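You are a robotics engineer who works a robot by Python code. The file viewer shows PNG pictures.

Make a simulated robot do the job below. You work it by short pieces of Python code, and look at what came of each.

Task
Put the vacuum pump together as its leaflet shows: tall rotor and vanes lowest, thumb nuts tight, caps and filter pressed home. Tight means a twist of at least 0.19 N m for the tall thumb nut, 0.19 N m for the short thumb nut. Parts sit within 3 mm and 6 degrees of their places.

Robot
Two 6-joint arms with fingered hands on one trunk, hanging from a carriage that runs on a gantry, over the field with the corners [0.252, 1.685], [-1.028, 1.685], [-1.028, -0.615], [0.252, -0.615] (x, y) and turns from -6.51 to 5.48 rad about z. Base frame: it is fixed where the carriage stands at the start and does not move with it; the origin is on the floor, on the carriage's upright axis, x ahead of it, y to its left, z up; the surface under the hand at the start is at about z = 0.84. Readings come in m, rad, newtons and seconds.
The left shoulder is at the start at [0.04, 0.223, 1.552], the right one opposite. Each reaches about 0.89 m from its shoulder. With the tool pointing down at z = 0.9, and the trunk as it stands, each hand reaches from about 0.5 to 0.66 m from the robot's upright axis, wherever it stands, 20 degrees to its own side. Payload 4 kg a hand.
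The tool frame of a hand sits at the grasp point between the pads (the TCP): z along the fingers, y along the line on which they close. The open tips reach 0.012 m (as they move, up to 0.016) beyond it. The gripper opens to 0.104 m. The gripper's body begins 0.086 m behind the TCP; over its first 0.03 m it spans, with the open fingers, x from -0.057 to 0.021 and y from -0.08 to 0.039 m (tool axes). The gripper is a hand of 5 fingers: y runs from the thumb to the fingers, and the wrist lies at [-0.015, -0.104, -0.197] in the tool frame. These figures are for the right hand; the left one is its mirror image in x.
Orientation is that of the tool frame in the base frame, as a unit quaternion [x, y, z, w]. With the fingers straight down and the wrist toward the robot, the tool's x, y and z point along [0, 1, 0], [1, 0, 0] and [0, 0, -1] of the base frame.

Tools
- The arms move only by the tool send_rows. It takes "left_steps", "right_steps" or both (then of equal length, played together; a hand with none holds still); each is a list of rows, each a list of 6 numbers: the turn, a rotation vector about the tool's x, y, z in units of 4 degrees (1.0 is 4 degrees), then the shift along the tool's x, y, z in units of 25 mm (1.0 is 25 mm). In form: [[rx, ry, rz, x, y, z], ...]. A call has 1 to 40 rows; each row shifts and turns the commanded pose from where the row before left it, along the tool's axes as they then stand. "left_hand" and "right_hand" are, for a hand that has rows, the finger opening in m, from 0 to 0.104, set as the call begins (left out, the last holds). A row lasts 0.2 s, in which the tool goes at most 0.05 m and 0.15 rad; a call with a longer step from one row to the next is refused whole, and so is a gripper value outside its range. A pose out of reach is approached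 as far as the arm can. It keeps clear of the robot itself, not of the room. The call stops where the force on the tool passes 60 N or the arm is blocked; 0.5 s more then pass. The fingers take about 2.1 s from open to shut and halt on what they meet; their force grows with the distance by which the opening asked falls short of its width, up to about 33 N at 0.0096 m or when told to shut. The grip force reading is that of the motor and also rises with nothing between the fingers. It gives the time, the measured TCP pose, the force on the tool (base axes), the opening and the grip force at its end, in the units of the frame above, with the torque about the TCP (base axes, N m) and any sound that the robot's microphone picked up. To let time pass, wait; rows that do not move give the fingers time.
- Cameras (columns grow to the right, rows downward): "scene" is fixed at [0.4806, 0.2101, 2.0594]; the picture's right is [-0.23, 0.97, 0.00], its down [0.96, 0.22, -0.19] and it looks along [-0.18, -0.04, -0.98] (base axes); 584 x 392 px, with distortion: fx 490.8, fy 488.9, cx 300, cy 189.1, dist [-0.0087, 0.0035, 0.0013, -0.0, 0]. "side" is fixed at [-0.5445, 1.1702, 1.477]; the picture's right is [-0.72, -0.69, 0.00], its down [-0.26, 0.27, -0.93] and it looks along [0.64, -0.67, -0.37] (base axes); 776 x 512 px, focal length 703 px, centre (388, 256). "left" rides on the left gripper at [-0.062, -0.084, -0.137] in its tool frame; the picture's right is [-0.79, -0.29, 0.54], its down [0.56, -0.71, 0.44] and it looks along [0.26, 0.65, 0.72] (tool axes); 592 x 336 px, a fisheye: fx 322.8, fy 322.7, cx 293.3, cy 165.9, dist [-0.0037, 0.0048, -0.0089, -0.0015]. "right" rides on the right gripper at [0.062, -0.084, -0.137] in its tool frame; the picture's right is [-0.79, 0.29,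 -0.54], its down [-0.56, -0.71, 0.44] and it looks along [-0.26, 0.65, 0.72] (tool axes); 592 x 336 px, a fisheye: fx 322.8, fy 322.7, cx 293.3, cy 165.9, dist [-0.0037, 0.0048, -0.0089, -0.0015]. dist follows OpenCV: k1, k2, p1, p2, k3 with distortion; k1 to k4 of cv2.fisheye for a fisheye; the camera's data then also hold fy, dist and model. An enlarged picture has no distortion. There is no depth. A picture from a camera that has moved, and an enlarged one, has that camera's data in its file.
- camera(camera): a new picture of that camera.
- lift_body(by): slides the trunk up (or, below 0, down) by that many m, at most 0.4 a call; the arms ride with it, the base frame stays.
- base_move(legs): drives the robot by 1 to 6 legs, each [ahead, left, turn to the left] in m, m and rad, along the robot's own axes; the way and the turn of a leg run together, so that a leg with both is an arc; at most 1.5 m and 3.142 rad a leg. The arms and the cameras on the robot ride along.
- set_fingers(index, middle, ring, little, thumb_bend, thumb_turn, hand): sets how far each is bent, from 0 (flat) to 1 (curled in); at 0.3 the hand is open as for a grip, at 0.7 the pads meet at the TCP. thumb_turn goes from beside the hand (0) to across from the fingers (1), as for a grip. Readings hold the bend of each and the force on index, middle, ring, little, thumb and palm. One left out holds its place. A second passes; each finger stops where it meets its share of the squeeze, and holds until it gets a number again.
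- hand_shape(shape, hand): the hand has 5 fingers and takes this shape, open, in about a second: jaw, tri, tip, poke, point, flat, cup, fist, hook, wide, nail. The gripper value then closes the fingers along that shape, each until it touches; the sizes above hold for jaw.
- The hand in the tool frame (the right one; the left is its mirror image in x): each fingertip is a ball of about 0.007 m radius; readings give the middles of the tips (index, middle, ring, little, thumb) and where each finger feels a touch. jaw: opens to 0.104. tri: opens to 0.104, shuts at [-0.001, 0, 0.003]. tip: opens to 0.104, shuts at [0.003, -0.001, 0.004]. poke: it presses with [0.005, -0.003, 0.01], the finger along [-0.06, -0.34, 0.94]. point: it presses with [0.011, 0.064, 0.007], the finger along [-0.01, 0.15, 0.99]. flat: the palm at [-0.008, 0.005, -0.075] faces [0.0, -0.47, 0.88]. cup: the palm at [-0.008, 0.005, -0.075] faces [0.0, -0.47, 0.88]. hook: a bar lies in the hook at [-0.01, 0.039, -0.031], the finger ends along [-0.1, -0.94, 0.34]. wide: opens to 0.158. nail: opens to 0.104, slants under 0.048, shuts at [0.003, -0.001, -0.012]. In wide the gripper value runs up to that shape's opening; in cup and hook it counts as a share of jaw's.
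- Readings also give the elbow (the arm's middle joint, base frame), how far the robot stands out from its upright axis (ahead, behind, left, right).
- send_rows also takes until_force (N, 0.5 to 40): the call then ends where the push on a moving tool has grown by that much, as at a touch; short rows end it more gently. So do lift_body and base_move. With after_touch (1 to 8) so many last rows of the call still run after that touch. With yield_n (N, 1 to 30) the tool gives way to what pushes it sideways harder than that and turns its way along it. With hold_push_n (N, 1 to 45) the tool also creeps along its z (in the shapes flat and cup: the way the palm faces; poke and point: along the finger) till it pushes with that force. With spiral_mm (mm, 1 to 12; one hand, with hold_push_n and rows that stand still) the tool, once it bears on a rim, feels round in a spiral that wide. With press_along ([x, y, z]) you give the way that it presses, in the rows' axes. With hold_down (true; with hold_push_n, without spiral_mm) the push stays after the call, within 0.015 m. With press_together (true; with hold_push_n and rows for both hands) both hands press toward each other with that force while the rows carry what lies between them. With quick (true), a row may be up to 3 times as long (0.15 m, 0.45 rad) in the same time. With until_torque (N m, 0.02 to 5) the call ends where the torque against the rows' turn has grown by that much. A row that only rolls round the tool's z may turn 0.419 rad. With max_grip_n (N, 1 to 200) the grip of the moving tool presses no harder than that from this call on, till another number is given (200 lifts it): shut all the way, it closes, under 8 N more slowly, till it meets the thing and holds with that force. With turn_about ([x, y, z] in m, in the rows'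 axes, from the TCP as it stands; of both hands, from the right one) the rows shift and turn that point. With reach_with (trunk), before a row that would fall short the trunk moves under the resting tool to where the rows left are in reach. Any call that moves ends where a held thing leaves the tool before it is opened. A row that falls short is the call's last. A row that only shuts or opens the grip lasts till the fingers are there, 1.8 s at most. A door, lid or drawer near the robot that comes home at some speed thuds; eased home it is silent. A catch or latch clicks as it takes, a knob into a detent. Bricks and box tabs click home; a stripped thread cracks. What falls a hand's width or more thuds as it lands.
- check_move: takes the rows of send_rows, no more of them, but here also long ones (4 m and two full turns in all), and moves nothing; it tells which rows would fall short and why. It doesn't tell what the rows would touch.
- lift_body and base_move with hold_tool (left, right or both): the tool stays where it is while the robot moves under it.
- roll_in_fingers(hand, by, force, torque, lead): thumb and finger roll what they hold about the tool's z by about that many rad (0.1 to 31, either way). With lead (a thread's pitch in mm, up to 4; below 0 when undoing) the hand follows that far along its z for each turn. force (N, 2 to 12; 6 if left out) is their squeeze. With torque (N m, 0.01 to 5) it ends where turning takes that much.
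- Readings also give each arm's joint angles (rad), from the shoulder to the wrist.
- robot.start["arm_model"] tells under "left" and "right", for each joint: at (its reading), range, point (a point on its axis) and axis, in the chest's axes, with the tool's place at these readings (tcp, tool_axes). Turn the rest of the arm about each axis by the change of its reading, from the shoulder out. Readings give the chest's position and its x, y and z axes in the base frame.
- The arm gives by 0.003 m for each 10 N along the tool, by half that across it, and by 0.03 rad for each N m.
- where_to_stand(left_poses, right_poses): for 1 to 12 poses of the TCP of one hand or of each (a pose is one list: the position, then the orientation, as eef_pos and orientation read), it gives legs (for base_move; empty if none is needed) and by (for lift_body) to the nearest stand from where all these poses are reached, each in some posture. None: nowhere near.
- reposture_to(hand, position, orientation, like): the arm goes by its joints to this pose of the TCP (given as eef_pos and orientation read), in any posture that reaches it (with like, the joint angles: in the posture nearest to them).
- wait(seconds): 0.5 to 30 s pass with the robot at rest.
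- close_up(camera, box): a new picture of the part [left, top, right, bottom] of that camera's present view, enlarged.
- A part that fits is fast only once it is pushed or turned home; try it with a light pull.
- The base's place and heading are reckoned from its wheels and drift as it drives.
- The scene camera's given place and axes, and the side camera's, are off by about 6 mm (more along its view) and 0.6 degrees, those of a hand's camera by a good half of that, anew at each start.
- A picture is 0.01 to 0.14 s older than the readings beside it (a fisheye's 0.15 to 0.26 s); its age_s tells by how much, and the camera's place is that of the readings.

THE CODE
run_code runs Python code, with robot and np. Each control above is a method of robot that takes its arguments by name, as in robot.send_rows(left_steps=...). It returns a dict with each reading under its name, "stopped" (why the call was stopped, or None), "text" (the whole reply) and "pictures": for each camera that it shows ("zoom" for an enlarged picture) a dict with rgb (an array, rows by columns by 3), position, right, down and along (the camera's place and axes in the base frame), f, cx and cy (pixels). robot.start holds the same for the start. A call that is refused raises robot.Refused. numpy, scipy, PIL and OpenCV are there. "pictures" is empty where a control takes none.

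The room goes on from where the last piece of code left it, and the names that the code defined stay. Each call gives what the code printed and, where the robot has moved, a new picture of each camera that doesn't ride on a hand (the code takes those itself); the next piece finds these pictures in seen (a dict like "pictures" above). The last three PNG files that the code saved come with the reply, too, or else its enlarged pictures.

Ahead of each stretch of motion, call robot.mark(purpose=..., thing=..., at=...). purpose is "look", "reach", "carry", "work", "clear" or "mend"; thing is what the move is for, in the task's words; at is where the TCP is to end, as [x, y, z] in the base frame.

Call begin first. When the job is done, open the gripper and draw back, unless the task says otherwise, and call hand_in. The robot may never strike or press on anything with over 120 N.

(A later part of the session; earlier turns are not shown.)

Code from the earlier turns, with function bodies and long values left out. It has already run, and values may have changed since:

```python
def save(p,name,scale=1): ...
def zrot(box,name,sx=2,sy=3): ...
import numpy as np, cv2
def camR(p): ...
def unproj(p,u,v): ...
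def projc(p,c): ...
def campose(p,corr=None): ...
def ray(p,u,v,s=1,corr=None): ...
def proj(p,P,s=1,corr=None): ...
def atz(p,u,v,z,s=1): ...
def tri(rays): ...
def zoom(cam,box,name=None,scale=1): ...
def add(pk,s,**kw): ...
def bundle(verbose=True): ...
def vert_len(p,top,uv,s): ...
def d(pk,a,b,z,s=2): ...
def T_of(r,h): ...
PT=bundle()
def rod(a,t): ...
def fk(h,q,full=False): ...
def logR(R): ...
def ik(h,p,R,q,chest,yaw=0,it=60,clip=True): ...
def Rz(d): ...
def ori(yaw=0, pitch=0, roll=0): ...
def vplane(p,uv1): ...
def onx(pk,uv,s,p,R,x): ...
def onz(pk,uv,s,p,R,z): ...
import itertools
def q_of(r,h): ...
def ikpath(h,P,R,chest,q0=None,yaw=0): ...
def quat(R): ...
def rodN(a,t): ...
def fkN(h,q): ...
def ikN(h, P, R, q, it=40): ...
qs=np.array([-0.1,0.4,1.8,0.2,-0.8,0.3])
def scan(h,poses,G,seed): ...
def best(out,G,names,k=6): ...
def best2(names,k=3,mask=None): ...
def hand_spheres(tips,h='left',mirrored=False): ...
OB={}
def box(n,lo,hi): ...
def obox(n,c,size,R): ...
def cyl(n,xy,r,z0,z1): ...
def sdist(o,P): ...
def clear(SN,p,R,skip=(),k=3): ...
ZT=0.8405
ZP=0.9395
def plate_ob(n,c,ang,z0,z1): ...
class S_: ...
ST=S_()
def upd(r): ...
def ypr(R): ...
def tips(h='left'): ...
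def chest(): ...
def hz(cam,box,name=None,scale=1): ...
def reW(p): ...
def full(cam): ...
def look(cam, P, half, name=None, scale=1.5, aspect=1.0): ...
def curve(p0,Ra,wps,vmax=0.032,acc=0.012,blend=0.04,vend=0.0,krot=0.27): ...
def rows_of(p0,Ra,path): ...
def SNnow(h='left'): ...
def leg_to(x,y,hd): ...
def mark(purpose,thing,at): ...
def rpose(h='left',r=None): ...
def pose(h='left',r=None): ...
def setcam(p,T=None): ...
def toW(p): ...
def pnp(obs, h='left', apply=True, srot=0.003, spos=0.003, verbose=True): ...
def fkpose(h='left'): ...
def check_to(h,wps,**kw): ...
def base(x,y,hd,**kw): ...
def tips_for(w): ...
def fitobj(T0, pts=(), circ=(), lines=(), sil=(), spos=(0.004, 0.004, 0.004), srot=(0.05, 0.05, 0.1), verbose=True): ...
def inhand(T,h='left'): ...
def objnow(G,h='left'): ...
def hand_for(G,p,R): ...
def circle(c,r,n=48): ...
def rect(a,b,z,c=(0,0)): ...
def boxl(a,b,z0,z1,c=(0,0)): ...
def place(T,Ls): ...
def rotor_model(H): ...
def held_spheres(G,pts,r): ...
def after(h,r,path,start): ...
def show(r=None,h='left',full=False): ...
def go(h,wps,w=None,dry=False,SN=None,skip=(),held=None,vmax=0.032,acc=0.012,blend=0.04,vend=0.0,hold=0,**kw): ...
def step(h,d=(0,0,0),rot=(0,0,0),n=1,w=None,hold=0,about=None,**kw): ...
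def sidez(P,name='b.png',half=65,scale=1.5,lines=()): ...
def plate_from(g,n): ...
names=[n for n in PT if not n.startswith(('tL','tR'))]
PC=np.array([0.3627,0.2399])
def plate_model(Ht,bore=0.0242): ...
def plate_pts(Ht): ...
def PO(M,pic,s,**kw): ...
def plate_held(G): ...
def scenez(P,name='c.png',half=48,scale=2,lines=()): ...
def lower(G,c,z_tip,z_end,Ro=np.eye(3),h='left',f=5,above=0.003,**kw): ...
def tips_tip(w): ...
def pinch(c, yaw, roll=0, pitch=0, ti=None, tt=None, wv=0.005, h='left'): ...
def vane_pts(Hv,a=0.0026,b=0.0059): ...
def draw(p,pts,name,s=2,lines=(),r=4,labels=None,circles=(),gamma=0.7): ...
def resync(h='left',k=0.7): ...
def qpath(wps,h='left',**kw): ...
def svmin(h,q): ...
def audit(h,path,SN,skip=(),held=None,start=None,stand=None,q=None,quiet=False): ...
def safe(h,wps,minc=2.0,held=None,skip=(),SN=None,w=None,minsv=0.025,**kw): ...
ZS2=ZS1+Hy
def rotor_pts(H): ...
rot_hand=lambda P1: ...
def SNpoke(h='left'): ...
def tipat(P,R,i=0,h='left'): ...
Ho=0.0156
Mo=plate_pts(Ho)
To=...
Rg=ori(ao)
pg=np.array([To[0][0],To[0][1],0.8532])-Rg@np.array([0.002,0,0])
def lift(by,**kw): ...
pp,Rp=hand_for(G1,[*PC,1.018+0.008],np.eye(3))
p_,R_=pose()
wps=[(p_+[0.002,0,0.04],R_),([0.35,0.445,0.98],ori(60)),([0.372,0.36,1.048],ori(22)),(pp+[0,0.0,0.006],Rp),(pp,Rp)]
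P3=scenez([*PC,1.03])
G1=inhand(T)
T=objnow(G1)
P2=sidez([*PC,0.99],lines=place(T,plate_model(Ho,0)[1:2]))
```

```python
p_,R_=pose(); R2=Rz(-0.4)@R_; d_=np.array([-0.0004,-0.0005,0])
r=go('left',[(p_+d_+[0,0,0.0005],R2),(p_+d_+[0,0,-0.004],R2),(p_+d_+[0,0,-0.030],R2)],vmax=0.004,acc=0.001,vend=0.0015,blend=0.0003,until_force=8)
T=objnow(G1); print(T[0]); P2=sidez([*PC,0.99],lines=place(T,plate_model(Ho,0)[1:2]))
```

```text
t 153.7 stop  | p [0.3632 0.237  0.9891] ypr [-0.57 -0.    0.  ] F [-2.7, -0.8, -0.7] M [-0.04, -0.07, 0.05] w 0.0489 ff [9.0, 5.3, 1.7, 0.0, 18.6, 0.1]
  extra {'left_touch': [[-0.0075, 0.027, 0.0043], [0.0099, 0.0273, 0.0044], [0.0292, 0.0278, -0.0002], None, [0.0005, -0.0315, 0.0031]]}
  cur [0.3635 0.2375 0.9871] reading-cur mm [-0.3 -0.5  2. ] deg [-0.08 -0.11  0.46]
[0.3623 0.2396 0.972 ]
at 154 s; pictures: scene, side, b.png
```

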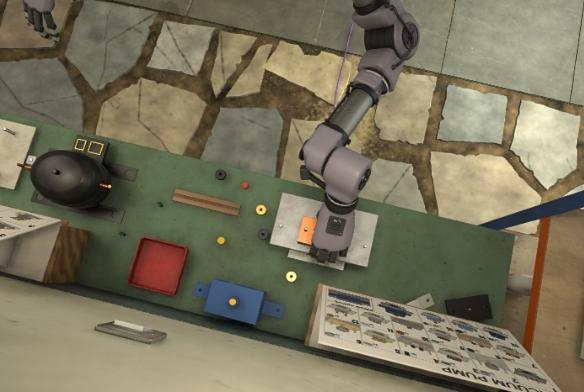

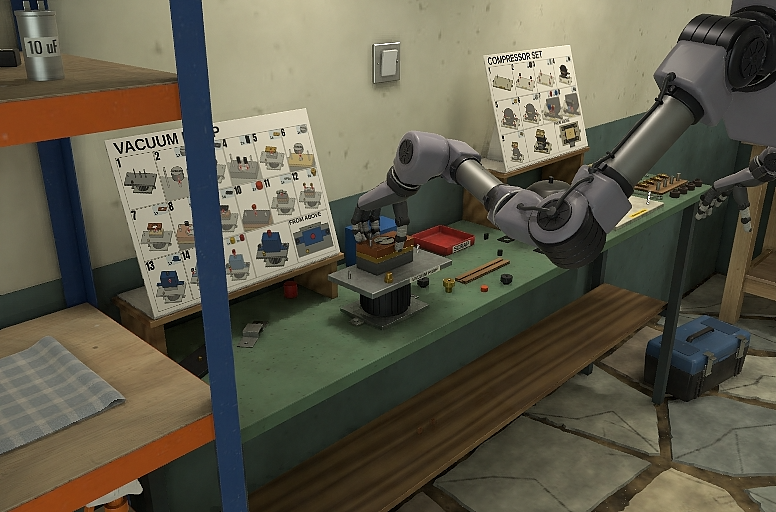

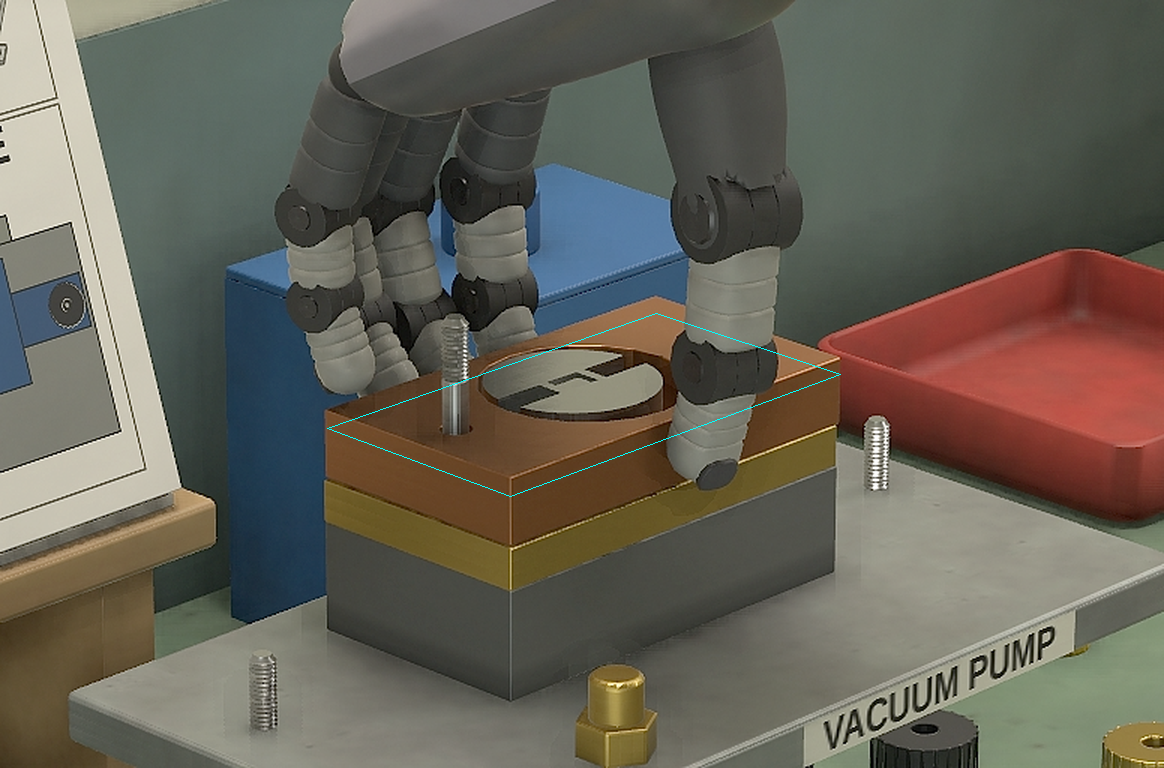

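```python
ZS3=ZS2+Ho; OB['stack']=('b',np.array([*PC,(ZP+ZS3)/2]),np.array([0.0285,0.0518,(ZS3-ZP)/2]),np.eye(3)); OB.pop('rotS')
resync(k=1)
TI=(-0.006,0.007,0.004); TT=(0.0005,-0.0088,0.0032)
cA=np.array([*PT['vSA'][:2],ZT+0.0115]); cB=np.array([*PT['vSB'][:2],ZT+0.0115])
sub={'A':pinch(cA,-41,0,ti=TI,tt=TT),'B':pinch(cB,-10,0,ti=TI,tt=TT),'Ahi':pinch(cA+[0,0,0.1],-30,0,ti=TI,tt=TT),'Bhi':pinch(cB+[0,0,0.08],-10,0,ti=TI,tt=TT),
 'sL':pinch([0.366,0.254,1.0],0,0,ti=TI,tt=TT),'sLhi':pinch([0.366,0.254,1.05],0,0,ti=TI,tt=TT),'sR':pinch([0.366,0.226,1.0],0,0,ti=TI,tt=TT)}
G=np.array(list(itertools.product(np.arange(-0.34,-0.17,0.02),np.arange(-0.46,-0.25,0.02),[-24,-18,-12,-6],[1.375])))
out=scan('left',sub,G,qs); best2(list(sub),k=2); best2(list(sub),k=2,mask=G[:,2]==-12)
p_,R_=pose(); wps=[(p_+[0,0,0.065],R_)]
mark('clear','orange chamber',wps[-1][0])
safe('left',wps,w=0.068,pre=3)
P3=scenez([*PC,0.99])
```

```text
['A', 'B', 'Ahi', 'Bhi', 'sL', 'sLhi', 'sR']
   [ -0.3    -0.38  -18.      1.375] 0.25 {'A': 0.5, 'B': 0.25, 'Ahi': 0.51, 'Bhi': 0.26, 'sL': 0.27, 'sLhi': 0.25, 'sR': 0.31}
   [ -0.24   -0.44  -12.      1.375] 0.23 {'A': 0.52, 'B': 0.23, 'Ahi': 0.55, 'Bhi': 0.24, 'sL': 0.25, 'sLhi': 0.25, 'sR': 0.31}
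['A', 'B', 'Ahi', 'Bhi', 'sL', 'sLhi', 'sR']
   [ -0.24   -0.44  -12.      1.375] 0.23 {'A': 0.52, 'B': 0.23, 'Ahi': 0.55, 'Bhi': 0.24, 'sL': 0.25, 'sLhi': 0.25, 'sR': 0.31}
   [ -0.26   -0.42  -12.      1.375] 0.2 {'A': 0.46, 'B': 0.2, 'Ahi': 0.47, 'Bhi': 0.2, 'sL': 0.27, 'sLhi': 0.28, 'sR': 0.34}
rows 5 ik err 0.0000 margin 0.63 dq 0.05 sv 0.069@4 clear [(3.5, 'stack', 't2', 0), (28.4, 'shaft', 'mT', 0), (30.6, 'studL', 'lT', 0), (35.6, 'studR', 't1', 0)] arm (152.7, 'studL', 'arm')
t 157.0 stop  | p [0.3642 0.2373 1.0528] ypr [-0.57 -0.08 -0.08] F [0.6, 0.0, -0.2] M [-0.01, 0.01, 0.0] w 0.0692 ff [0.1, 0.1, 0.0, 0.1, 0.0, 0.1]
  cur [0.3632 0.237  1.0541] reading-cur mm [ 1.   0.3 -1.3] deg [-0.12  0.03  0.23]
at 157 s; pictures: scene, side, c.png
```

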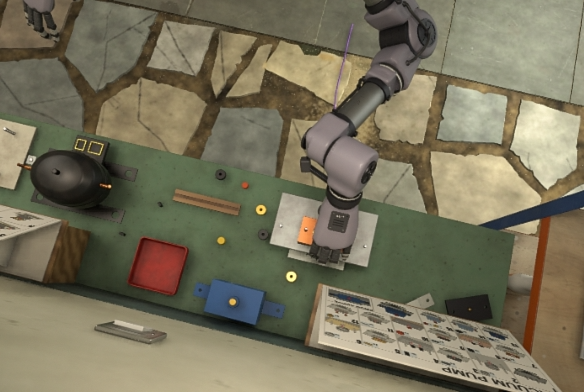

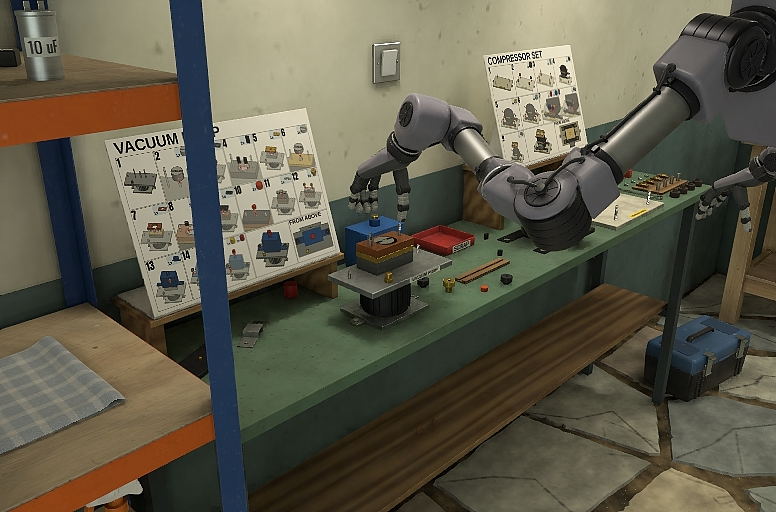

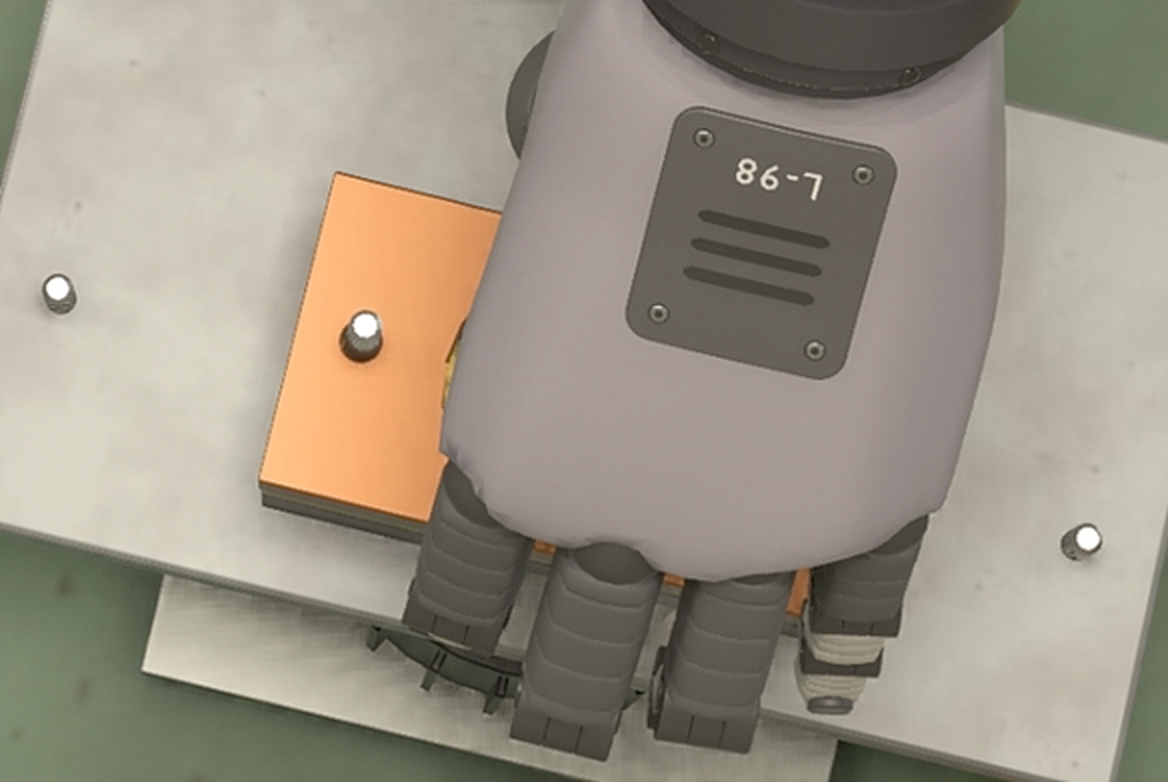

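```python
pg,Rg=sub['A']
mark('reach','short vane',pg)
base(-0.24,-0.43,-12)
r=upd(robot.hand_shape(shape='tip',hand='left'))
P4=scenez([*PC,0.99],name='c.png')
wps=[(pg+[0,0.01,0.09],Rg),(pg+[0,0,0.02],Rg)]
safe('left',wps,SN=hand_spheres(tips_tip(0.03)),w=0.016,vmax=0.026,hold=2); print(tips())
P1=hz('left',[225,130,431,336]); p_,R_=pose(); draw(P1,[PT[n] for n in names],'a.png',1.5,r=3)
P2=sidez(cA,name=None); draw(P2,[PT[n] for n in names],'b.png',1.5,r=3,circles=[(p_+R_@t,0.007) for t in tips()[[0,4]]])
```

```text
t 159.3 stop  | p [ 0.3571 -0.0433  1.0524] ypr [-0.65 -0.08 -0.08] F [0.0, -0.5, -0.1] M [-0.01, 0.04, 0.01] w 0.0692 ff [0.0, 0.1, 0.1, 0.1, 0.1, 0.0]
  chest (array([-0.2406, -0.433 ,  1.3742]), np.float64(-0.21024126506792726))
rows 12 ik err 0.0000 margin 0.52 dq 0.07 sv 0.070@0 clear [(15.6, 'vSA', 'tT', 11), (21.8, 'vrack', 'tT', 11), (23.5, 'table', 'tT', 11), (55.0, 'tray', 'i2', 11)] arm (168.3, 'nutS1', 'arm')
t 164.1 stop  | p [ 0.3735 -0.1677  0.8761] ypr [-18.79   2.52  -0.82] F [0.9, -0.3, 0.4] M [0.02, 0.0, 0.02] w 0.0147 ff [0.0, 0.0, 0.0, 0.1, 0.0, 0.0]
  extra {'left_mean force': [0.11, -0.04, 0.2]}
  cur [ 0.3721 -0.1685  0.8756] reading-cur mm [1.4 0.8 0.5] deg [ 0.18 -0.1  -0.16]
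[[-0.0076  0.0143  0.0036]
 [ 0.0104 -0.0039 -0.0467]
 [ 0.0268 -0.0068 -0.056 ]
 [ 0.0418 -0.0095 -0.0621]
 [-0.0006 -0.0154  0.0028]]
at 164 s; pictures: scene, side, c.png, a.png, b.png
```

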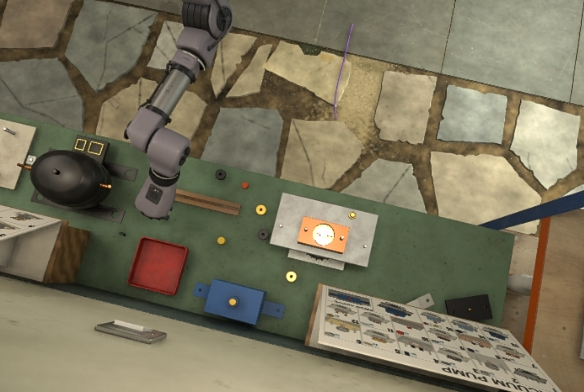

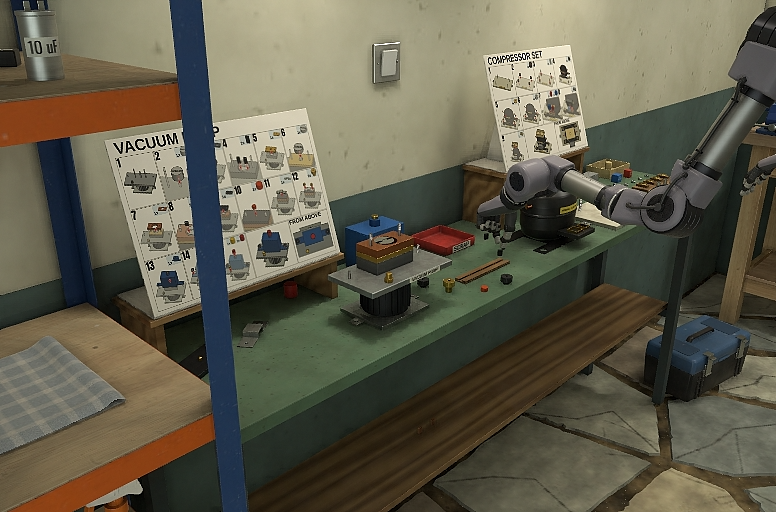

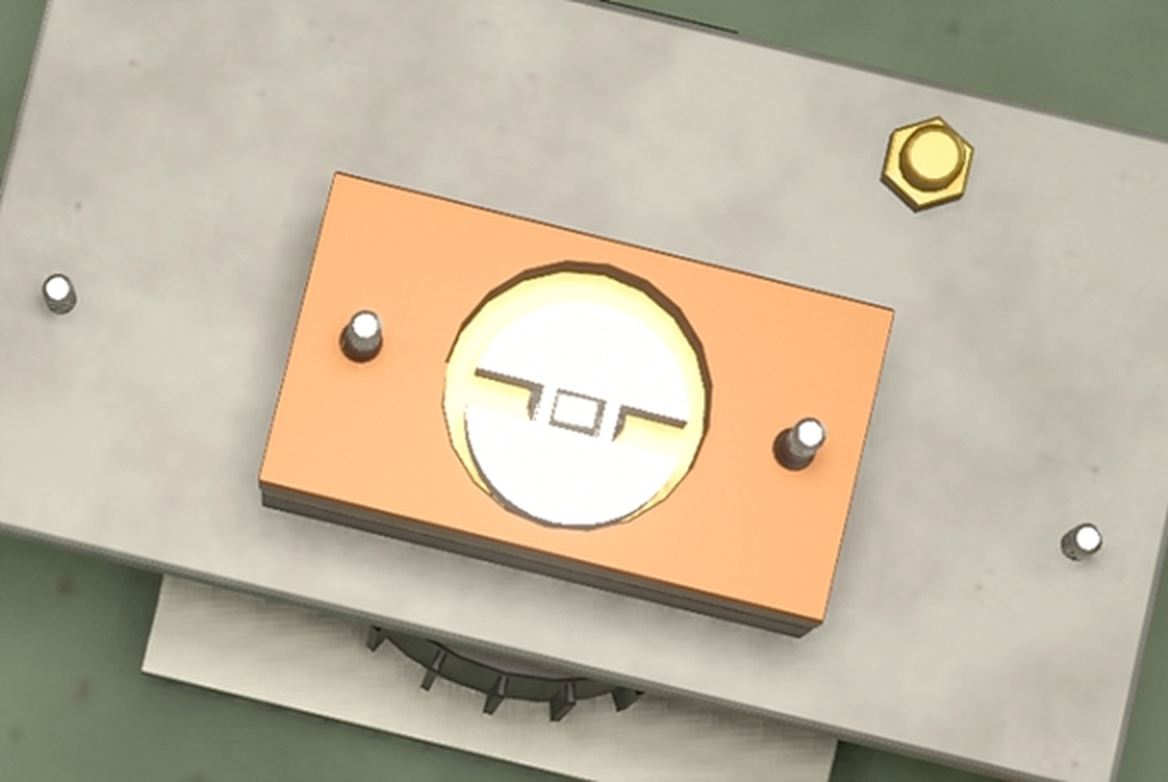

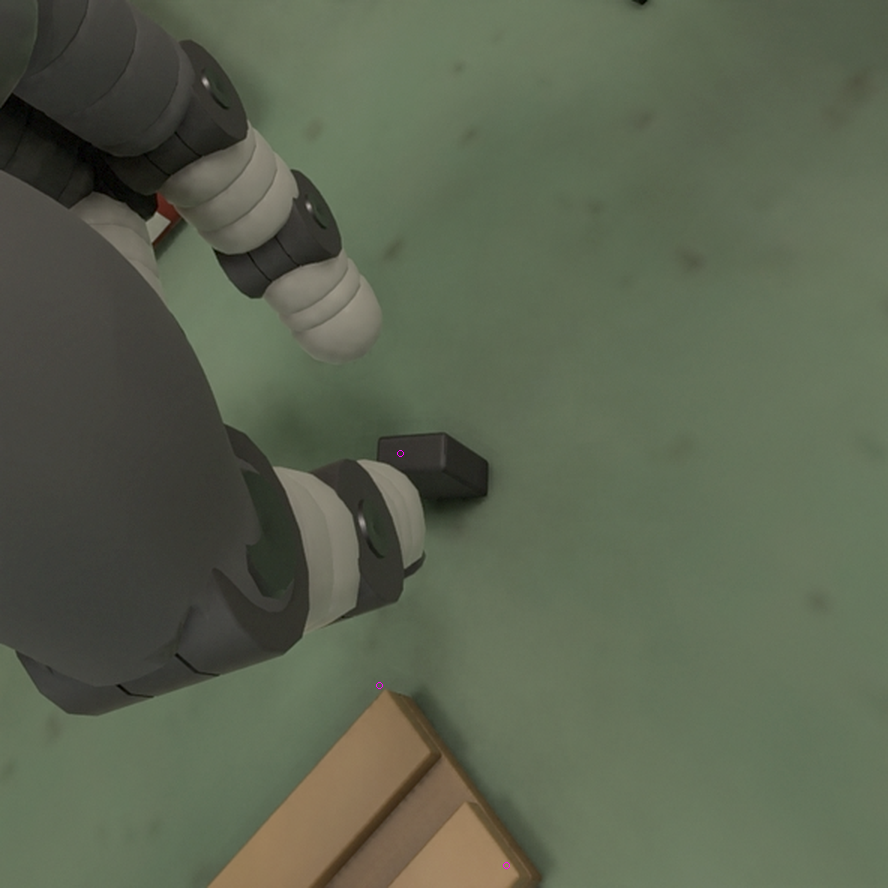

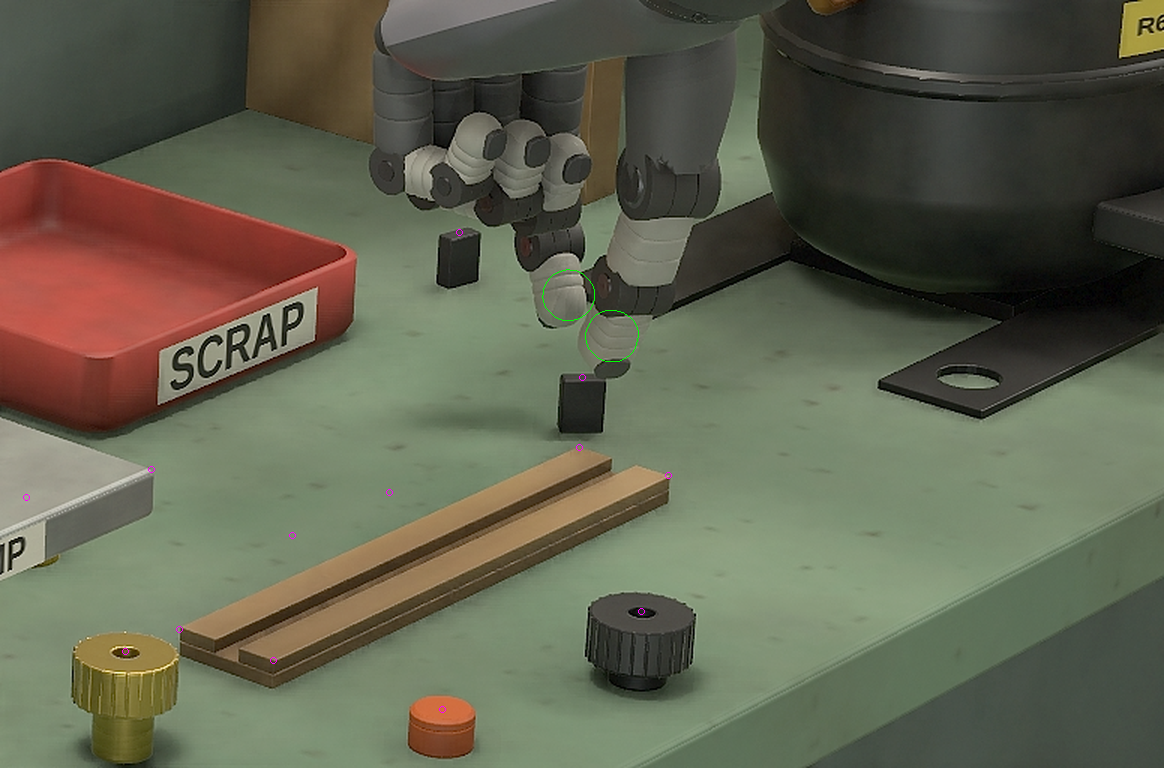

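```python
import os,glob,time
import inspect
show(None,'left',True)
print(pose('left')[0], sub['A'][0], cA, ypr(sub['A'][1]))
print(TI,TT)
T=pnp([(P1,1.5,dict(vSA=(411,453),rkBR=(386,689)))],spos=0.0012,srot=0.002,apply=False)
p,R=T
tp=tips('left')@R.T+p
print(tp)
s=sidez(PT['vSA']+[0,0,0.01],None,half=40)
draw(s,[tp[0],tp[4],PT['vSA'],PT['rkBR']],'b.png',2)
draw(P1,[PT['vSA'],PT['rkBR']],'a.png',1.5)
import dis
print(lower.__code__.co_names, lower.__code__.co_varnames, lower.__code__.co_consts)
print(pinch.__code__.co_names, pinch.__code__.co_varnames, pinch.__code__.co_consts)
print(vane_pts(0.0145))
```

```text
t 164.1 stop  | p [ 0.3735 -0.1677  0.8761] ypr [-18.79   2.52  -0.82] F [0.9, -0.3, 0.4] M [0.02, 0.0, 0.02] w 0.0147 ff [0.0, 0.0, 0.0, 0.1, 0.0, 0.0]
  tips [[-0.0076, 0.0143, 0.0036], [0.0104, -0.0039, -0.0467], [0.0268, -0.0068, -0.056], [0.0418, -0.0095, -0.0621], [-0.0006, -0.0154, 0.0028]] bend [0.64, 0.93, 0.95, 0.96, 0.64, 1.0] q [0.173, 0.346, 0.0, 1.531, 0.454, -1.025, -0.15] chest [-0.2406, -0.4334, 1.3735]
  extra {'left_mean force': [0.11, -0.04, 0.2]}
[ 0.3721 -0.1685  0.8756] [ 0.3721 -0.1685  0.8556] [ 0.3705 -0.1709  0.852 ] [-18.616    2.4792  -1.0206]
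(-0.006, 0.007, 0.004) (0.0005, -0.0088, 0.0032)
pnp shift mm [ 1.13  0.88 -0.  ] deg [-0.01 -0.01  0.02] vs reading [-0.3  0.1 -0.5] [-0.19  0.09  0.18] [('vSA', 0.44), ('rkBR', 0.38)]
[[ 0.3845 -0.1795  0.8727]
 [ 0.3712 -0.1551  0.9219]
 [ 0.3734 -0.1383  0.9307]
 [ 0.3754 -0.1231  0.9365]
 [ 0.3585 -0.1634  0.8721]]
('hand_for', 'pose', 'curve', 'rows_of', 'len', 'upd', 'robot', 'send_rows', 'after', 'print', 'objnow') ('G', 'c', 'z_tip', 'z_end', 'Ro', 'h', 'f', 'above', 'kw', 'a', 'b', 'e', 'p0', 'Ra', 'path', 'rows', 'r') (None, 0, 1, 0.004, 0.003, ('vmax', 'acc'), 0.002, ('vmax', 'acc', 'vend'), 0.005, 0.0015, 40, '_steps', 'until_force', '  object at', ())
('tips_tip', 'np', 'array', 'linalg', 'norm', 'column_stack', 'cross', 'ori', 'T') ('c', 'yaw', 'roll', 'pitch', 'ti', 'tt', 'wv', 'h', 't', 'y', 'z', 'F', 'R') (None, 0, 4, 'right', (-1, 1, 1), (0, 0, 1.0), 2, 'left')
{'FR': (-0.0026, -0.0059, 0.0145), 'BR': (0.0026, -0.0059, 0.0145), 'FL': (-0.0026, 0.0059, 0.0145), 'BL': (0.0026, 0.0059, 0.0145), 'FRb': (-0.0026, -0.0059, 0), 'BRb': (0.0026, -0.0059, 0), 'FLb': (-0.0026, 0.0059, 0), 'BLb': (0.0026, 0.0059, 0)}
at 164 s; pictures: b.png, a.png
```

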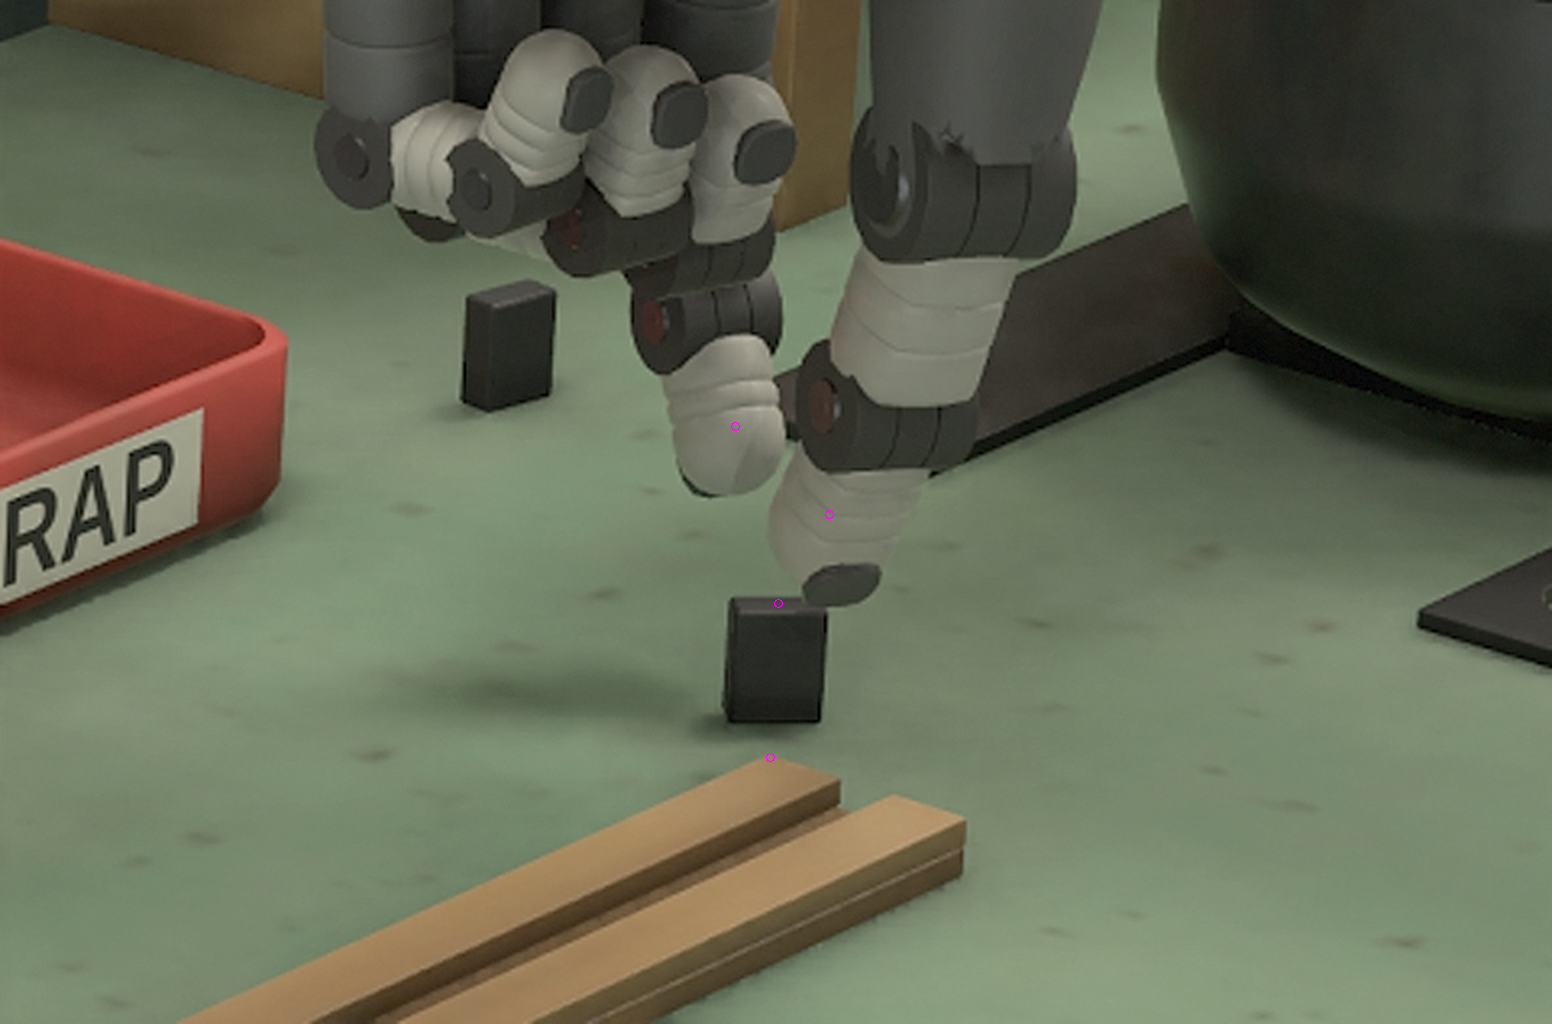

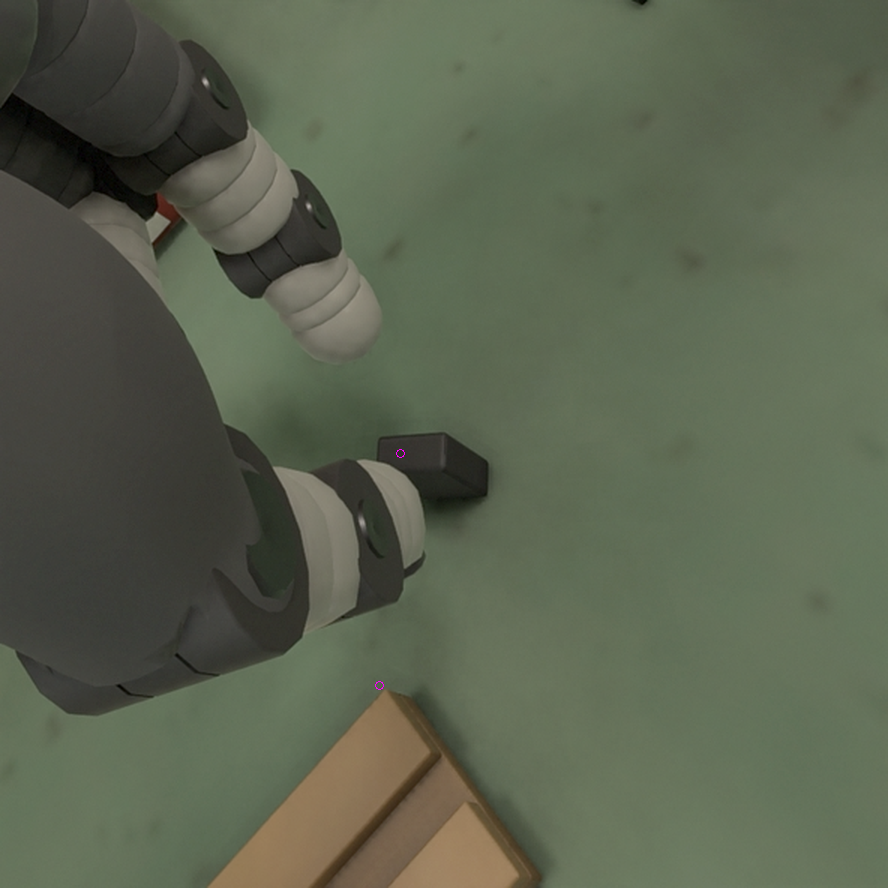

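```python
T=pnp([(P1,1.5,dict(vSA=(411,453),rkBR=(386,689)))],spos=0.0012,srot=0.002)
pg,Rg=sub['A']
go('left',[(pg,Rg)],vmax=0.01,acc=0.006,hold=1)
step('left',w=0.0,max_grip_n=6,hold=3)
show(None,'left',True)
P1=hz('left',[250,165,400,315]); 
s=sidez(PT['vSA']+[0,0,0.003],None,half=35)
draw(s,[],'b.png',1.5); draw(P1,[PT['vSA']],'a.png',1.5)
```

```text
pnp shift mm [ 1.13  0.88 -0.  ] deg [-0.01 -0.01  0.02] vs reading [-0.3  0.1 -0.5] [-0.19  0.09  0.18] [('vSA', 0.44), ('rkBR', 0.38)]
t 165.2 stop  | p [ 0.3718 -0.1692  0.8552] ypr [-18.79   2.36  -0.84] F [0.3, -0.4, 1.0] M [0.01, -0.02, 0.01] w 0.0147 ff [0.0, 0.0, 0.0, 0.0, 0.0, 0.0]
  cur [ 0.3721 -0.1685  0.8556] reading-cur mm [-0.3 -0.7 -0.4] deg [ 0.21  0.06 -0.16]
t 166.9 stop  | p [ 0.3718 -0.1691  0.8552] ypr [-18.79   2.36  -0.84] F [0.1, -0.3, 1.4] M [0.0, -0.03, 0.01] w 0.0 ff [6.5, 0.1, 0.1, 0.0, 6.4, 0.1]
  extra {'left_mean force': [0.02, 0.0, 0.08], 'left_touch': [[-0.0036, 0.0011, 0.0039], None, None, None, [-0.0024, -0.0032, 0.0042]]}
  cur [ 0.3721 -0.1685  0.8556] reading-cur mm [-0.3 -0.6 -0.4] deg [ 0.21  0.06 -0.16]
t 166.9 stop  | p [ 0.3718 -0.1691  0.8552] ypr [-18.79   2.36  -0.84] F [0.1, -0.3, 1.4] M [0.0, -0.03, 0.01] w 0.0 ff [6.5, 0.1, 0.1, 0.0, 6.4, 0.1]
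  tips [[-0.0058, 0.0049, 0.0045], [0.0094, -0.0038, -0.0543], [0.0269, -0.0063, -0.0636], [0.0418, -0.0092, -0.0667], [0.0003, -0.0087, 0.0032]] bend [0.69, 0.98, 1.0, 1.0, 0.69, 1.0] q [0.173, 0.33, 0.0, 1.473, 0.452, -0.972, -0.18] chest [-0.2406, -0.4334, 1.3735]
  extra {'left_mean force': [0.02, 0.0, 0.08], 'left_touch': [[-0.0036, 0.0011, 0.0039], None, None, None, [-0.0024, -0.0032, 0.0042]]}
at 167 s; pictures: scene, side, b.png, a.png
```

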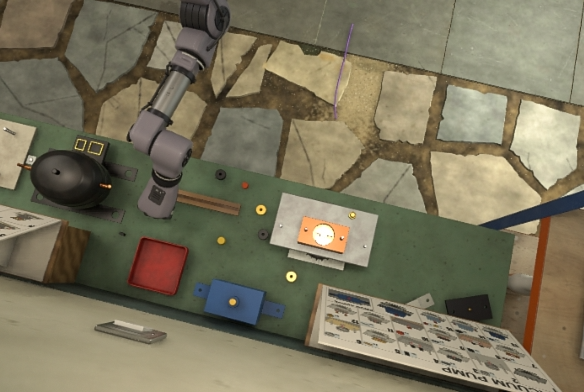

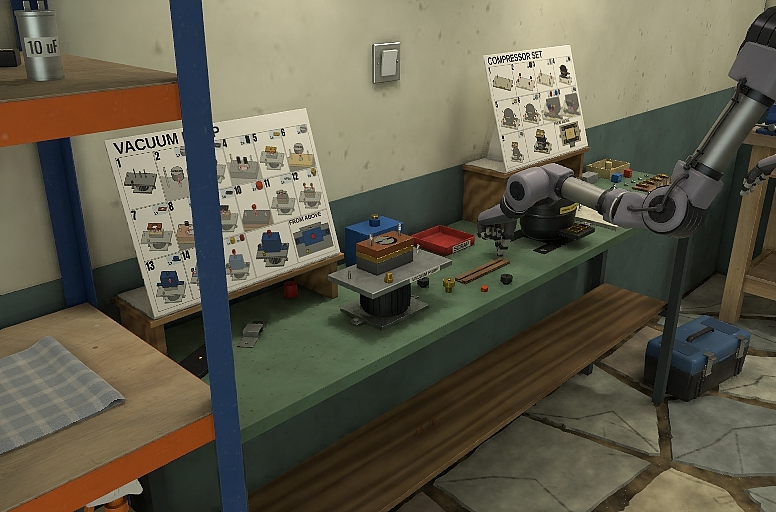

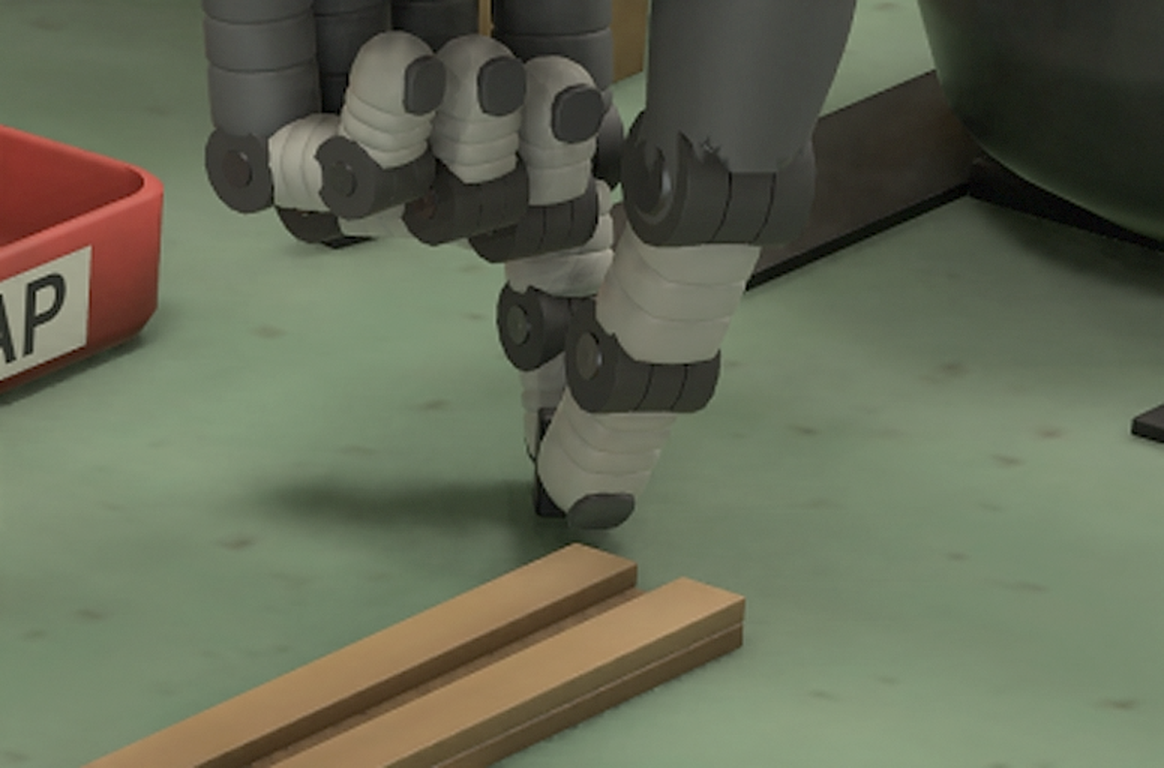

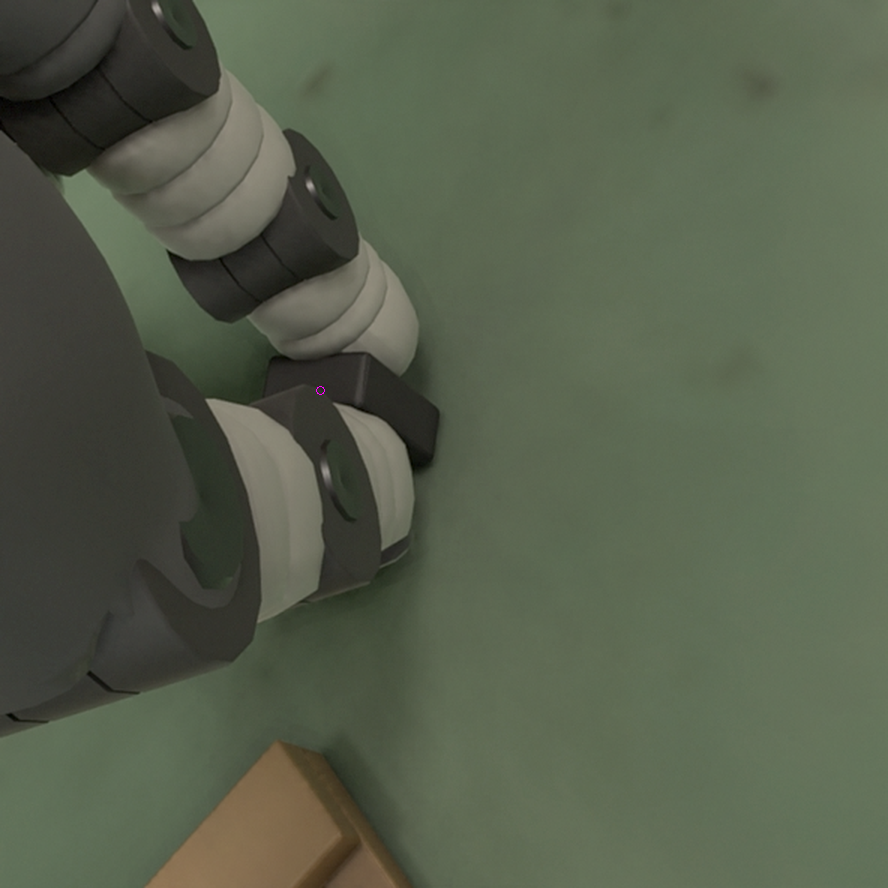

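```python
VS=vane_pts(0.0145)
T0=(np.array([0.3705,-0.1709,ZT]),Rz(-41))
T=fitobj(T0,pts=PO(VS,P1,1.5,BL=(269,354),BR=(367,352),FR=(360,406),BRb=(441,412),FRb=(433,463))+PO(VS,s,1.5,FLb=(536,517),BL=(541,408)),spos=(0.002,0.002,0.0003),srot=(0.03,0.03,0.1))
G=inhand(T); print(G)
VL=boxl(0.0026,0.0059,0,0.0145)
draw(P1,[],'a.png',1.5,lines=place(T,VL)); draw(s,[],'b.png',1.5,lines=place(T,VL))
OB.pop('vSA',None)
for nm,c in (('L',(0.3662,0.2545)),('R',(0.3662,0.2257))):
    for z in (0.9954,0.9874):
        p,R=hand_for(G,[*c,z],np.eye(3)); print(nm,z,p,ypr(R),clear(SNnow('left'),p,R))
        print('  open',clear(hand_spheres(tips_tip(0.014),'left'),p,R))
draw(P4,[[0.3662,0.2545,0.9904],[0.3662,0.2257,0.9904]],'c.png',2)
```

```text
fit p [ 0.3708 -0.1705  0.8402] rot deg [  0.01   5.21 -49.35] sd [0.18 0.17 0.19] [0.75 0.83 1.18] res [0.5 0.3 0.1 0.1 0.2 1.  1. ]
(array([-0.0021, -0.0013,  0.0154]), array([[-0.5091,  0.8603, -0.0271],
       [ 0.8515,  0.5079,  0.1305],
       [ 0.126 ,  0.0433, -0.9911]]))
L 0.9954 [0.3643 0.2563 1.0107] [30.8185  7.4956 -1.5685] [(7.5, 'stack', 'tT'), (10.5, 'shaft', 'tT'), (16.0, 'studL', 'i2')]
  open [(7.1, 'stack', 'tT'), (11.2, 'shaft', 'tT'), (17.9, 'studL', 'i2')]
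L 0.9874 [0.3643 0.2563 1.0027] [30.8185  7.4956 -1.5685] [(-0.5, 'stack', 'tT'), (4.6, 'shaft', 'tT'), (14.4, 'studL', 'r1')]
  open [(-0.9, 'stack', 'tT'), (5.9, 'shaft', 'tT'), (11.9, 'studL', 'm1')]
R 0.9954 [0.3643 0.2275 1.0107] [30.8185  7.4956 -1.5685] [(7.5, 'stack', 'tT'), (9.6, 'studR', 't2'), (12.3, 'shaft', 'iT')]
  open [(7.1, 'stack', 'tT'), (9.3, 'studR', 't2'), (15.1, 'shaft', 'iT')]
R 0.9874 [0.3643 0.2275 1.0027] [30.8185  7.4956 -1.5685] [(-0.5, 'stack', 'tT'), (6.5, 'shaft', 'iT'), (8.2, 'studR', 't2')]
  open [(-0.9, 'stack', 'tT'), (8.3, 'studR', 't2'), (9.4, 'shaft', 'iT')]
at 167 s; pictures: a.png, b.png, c.png
```

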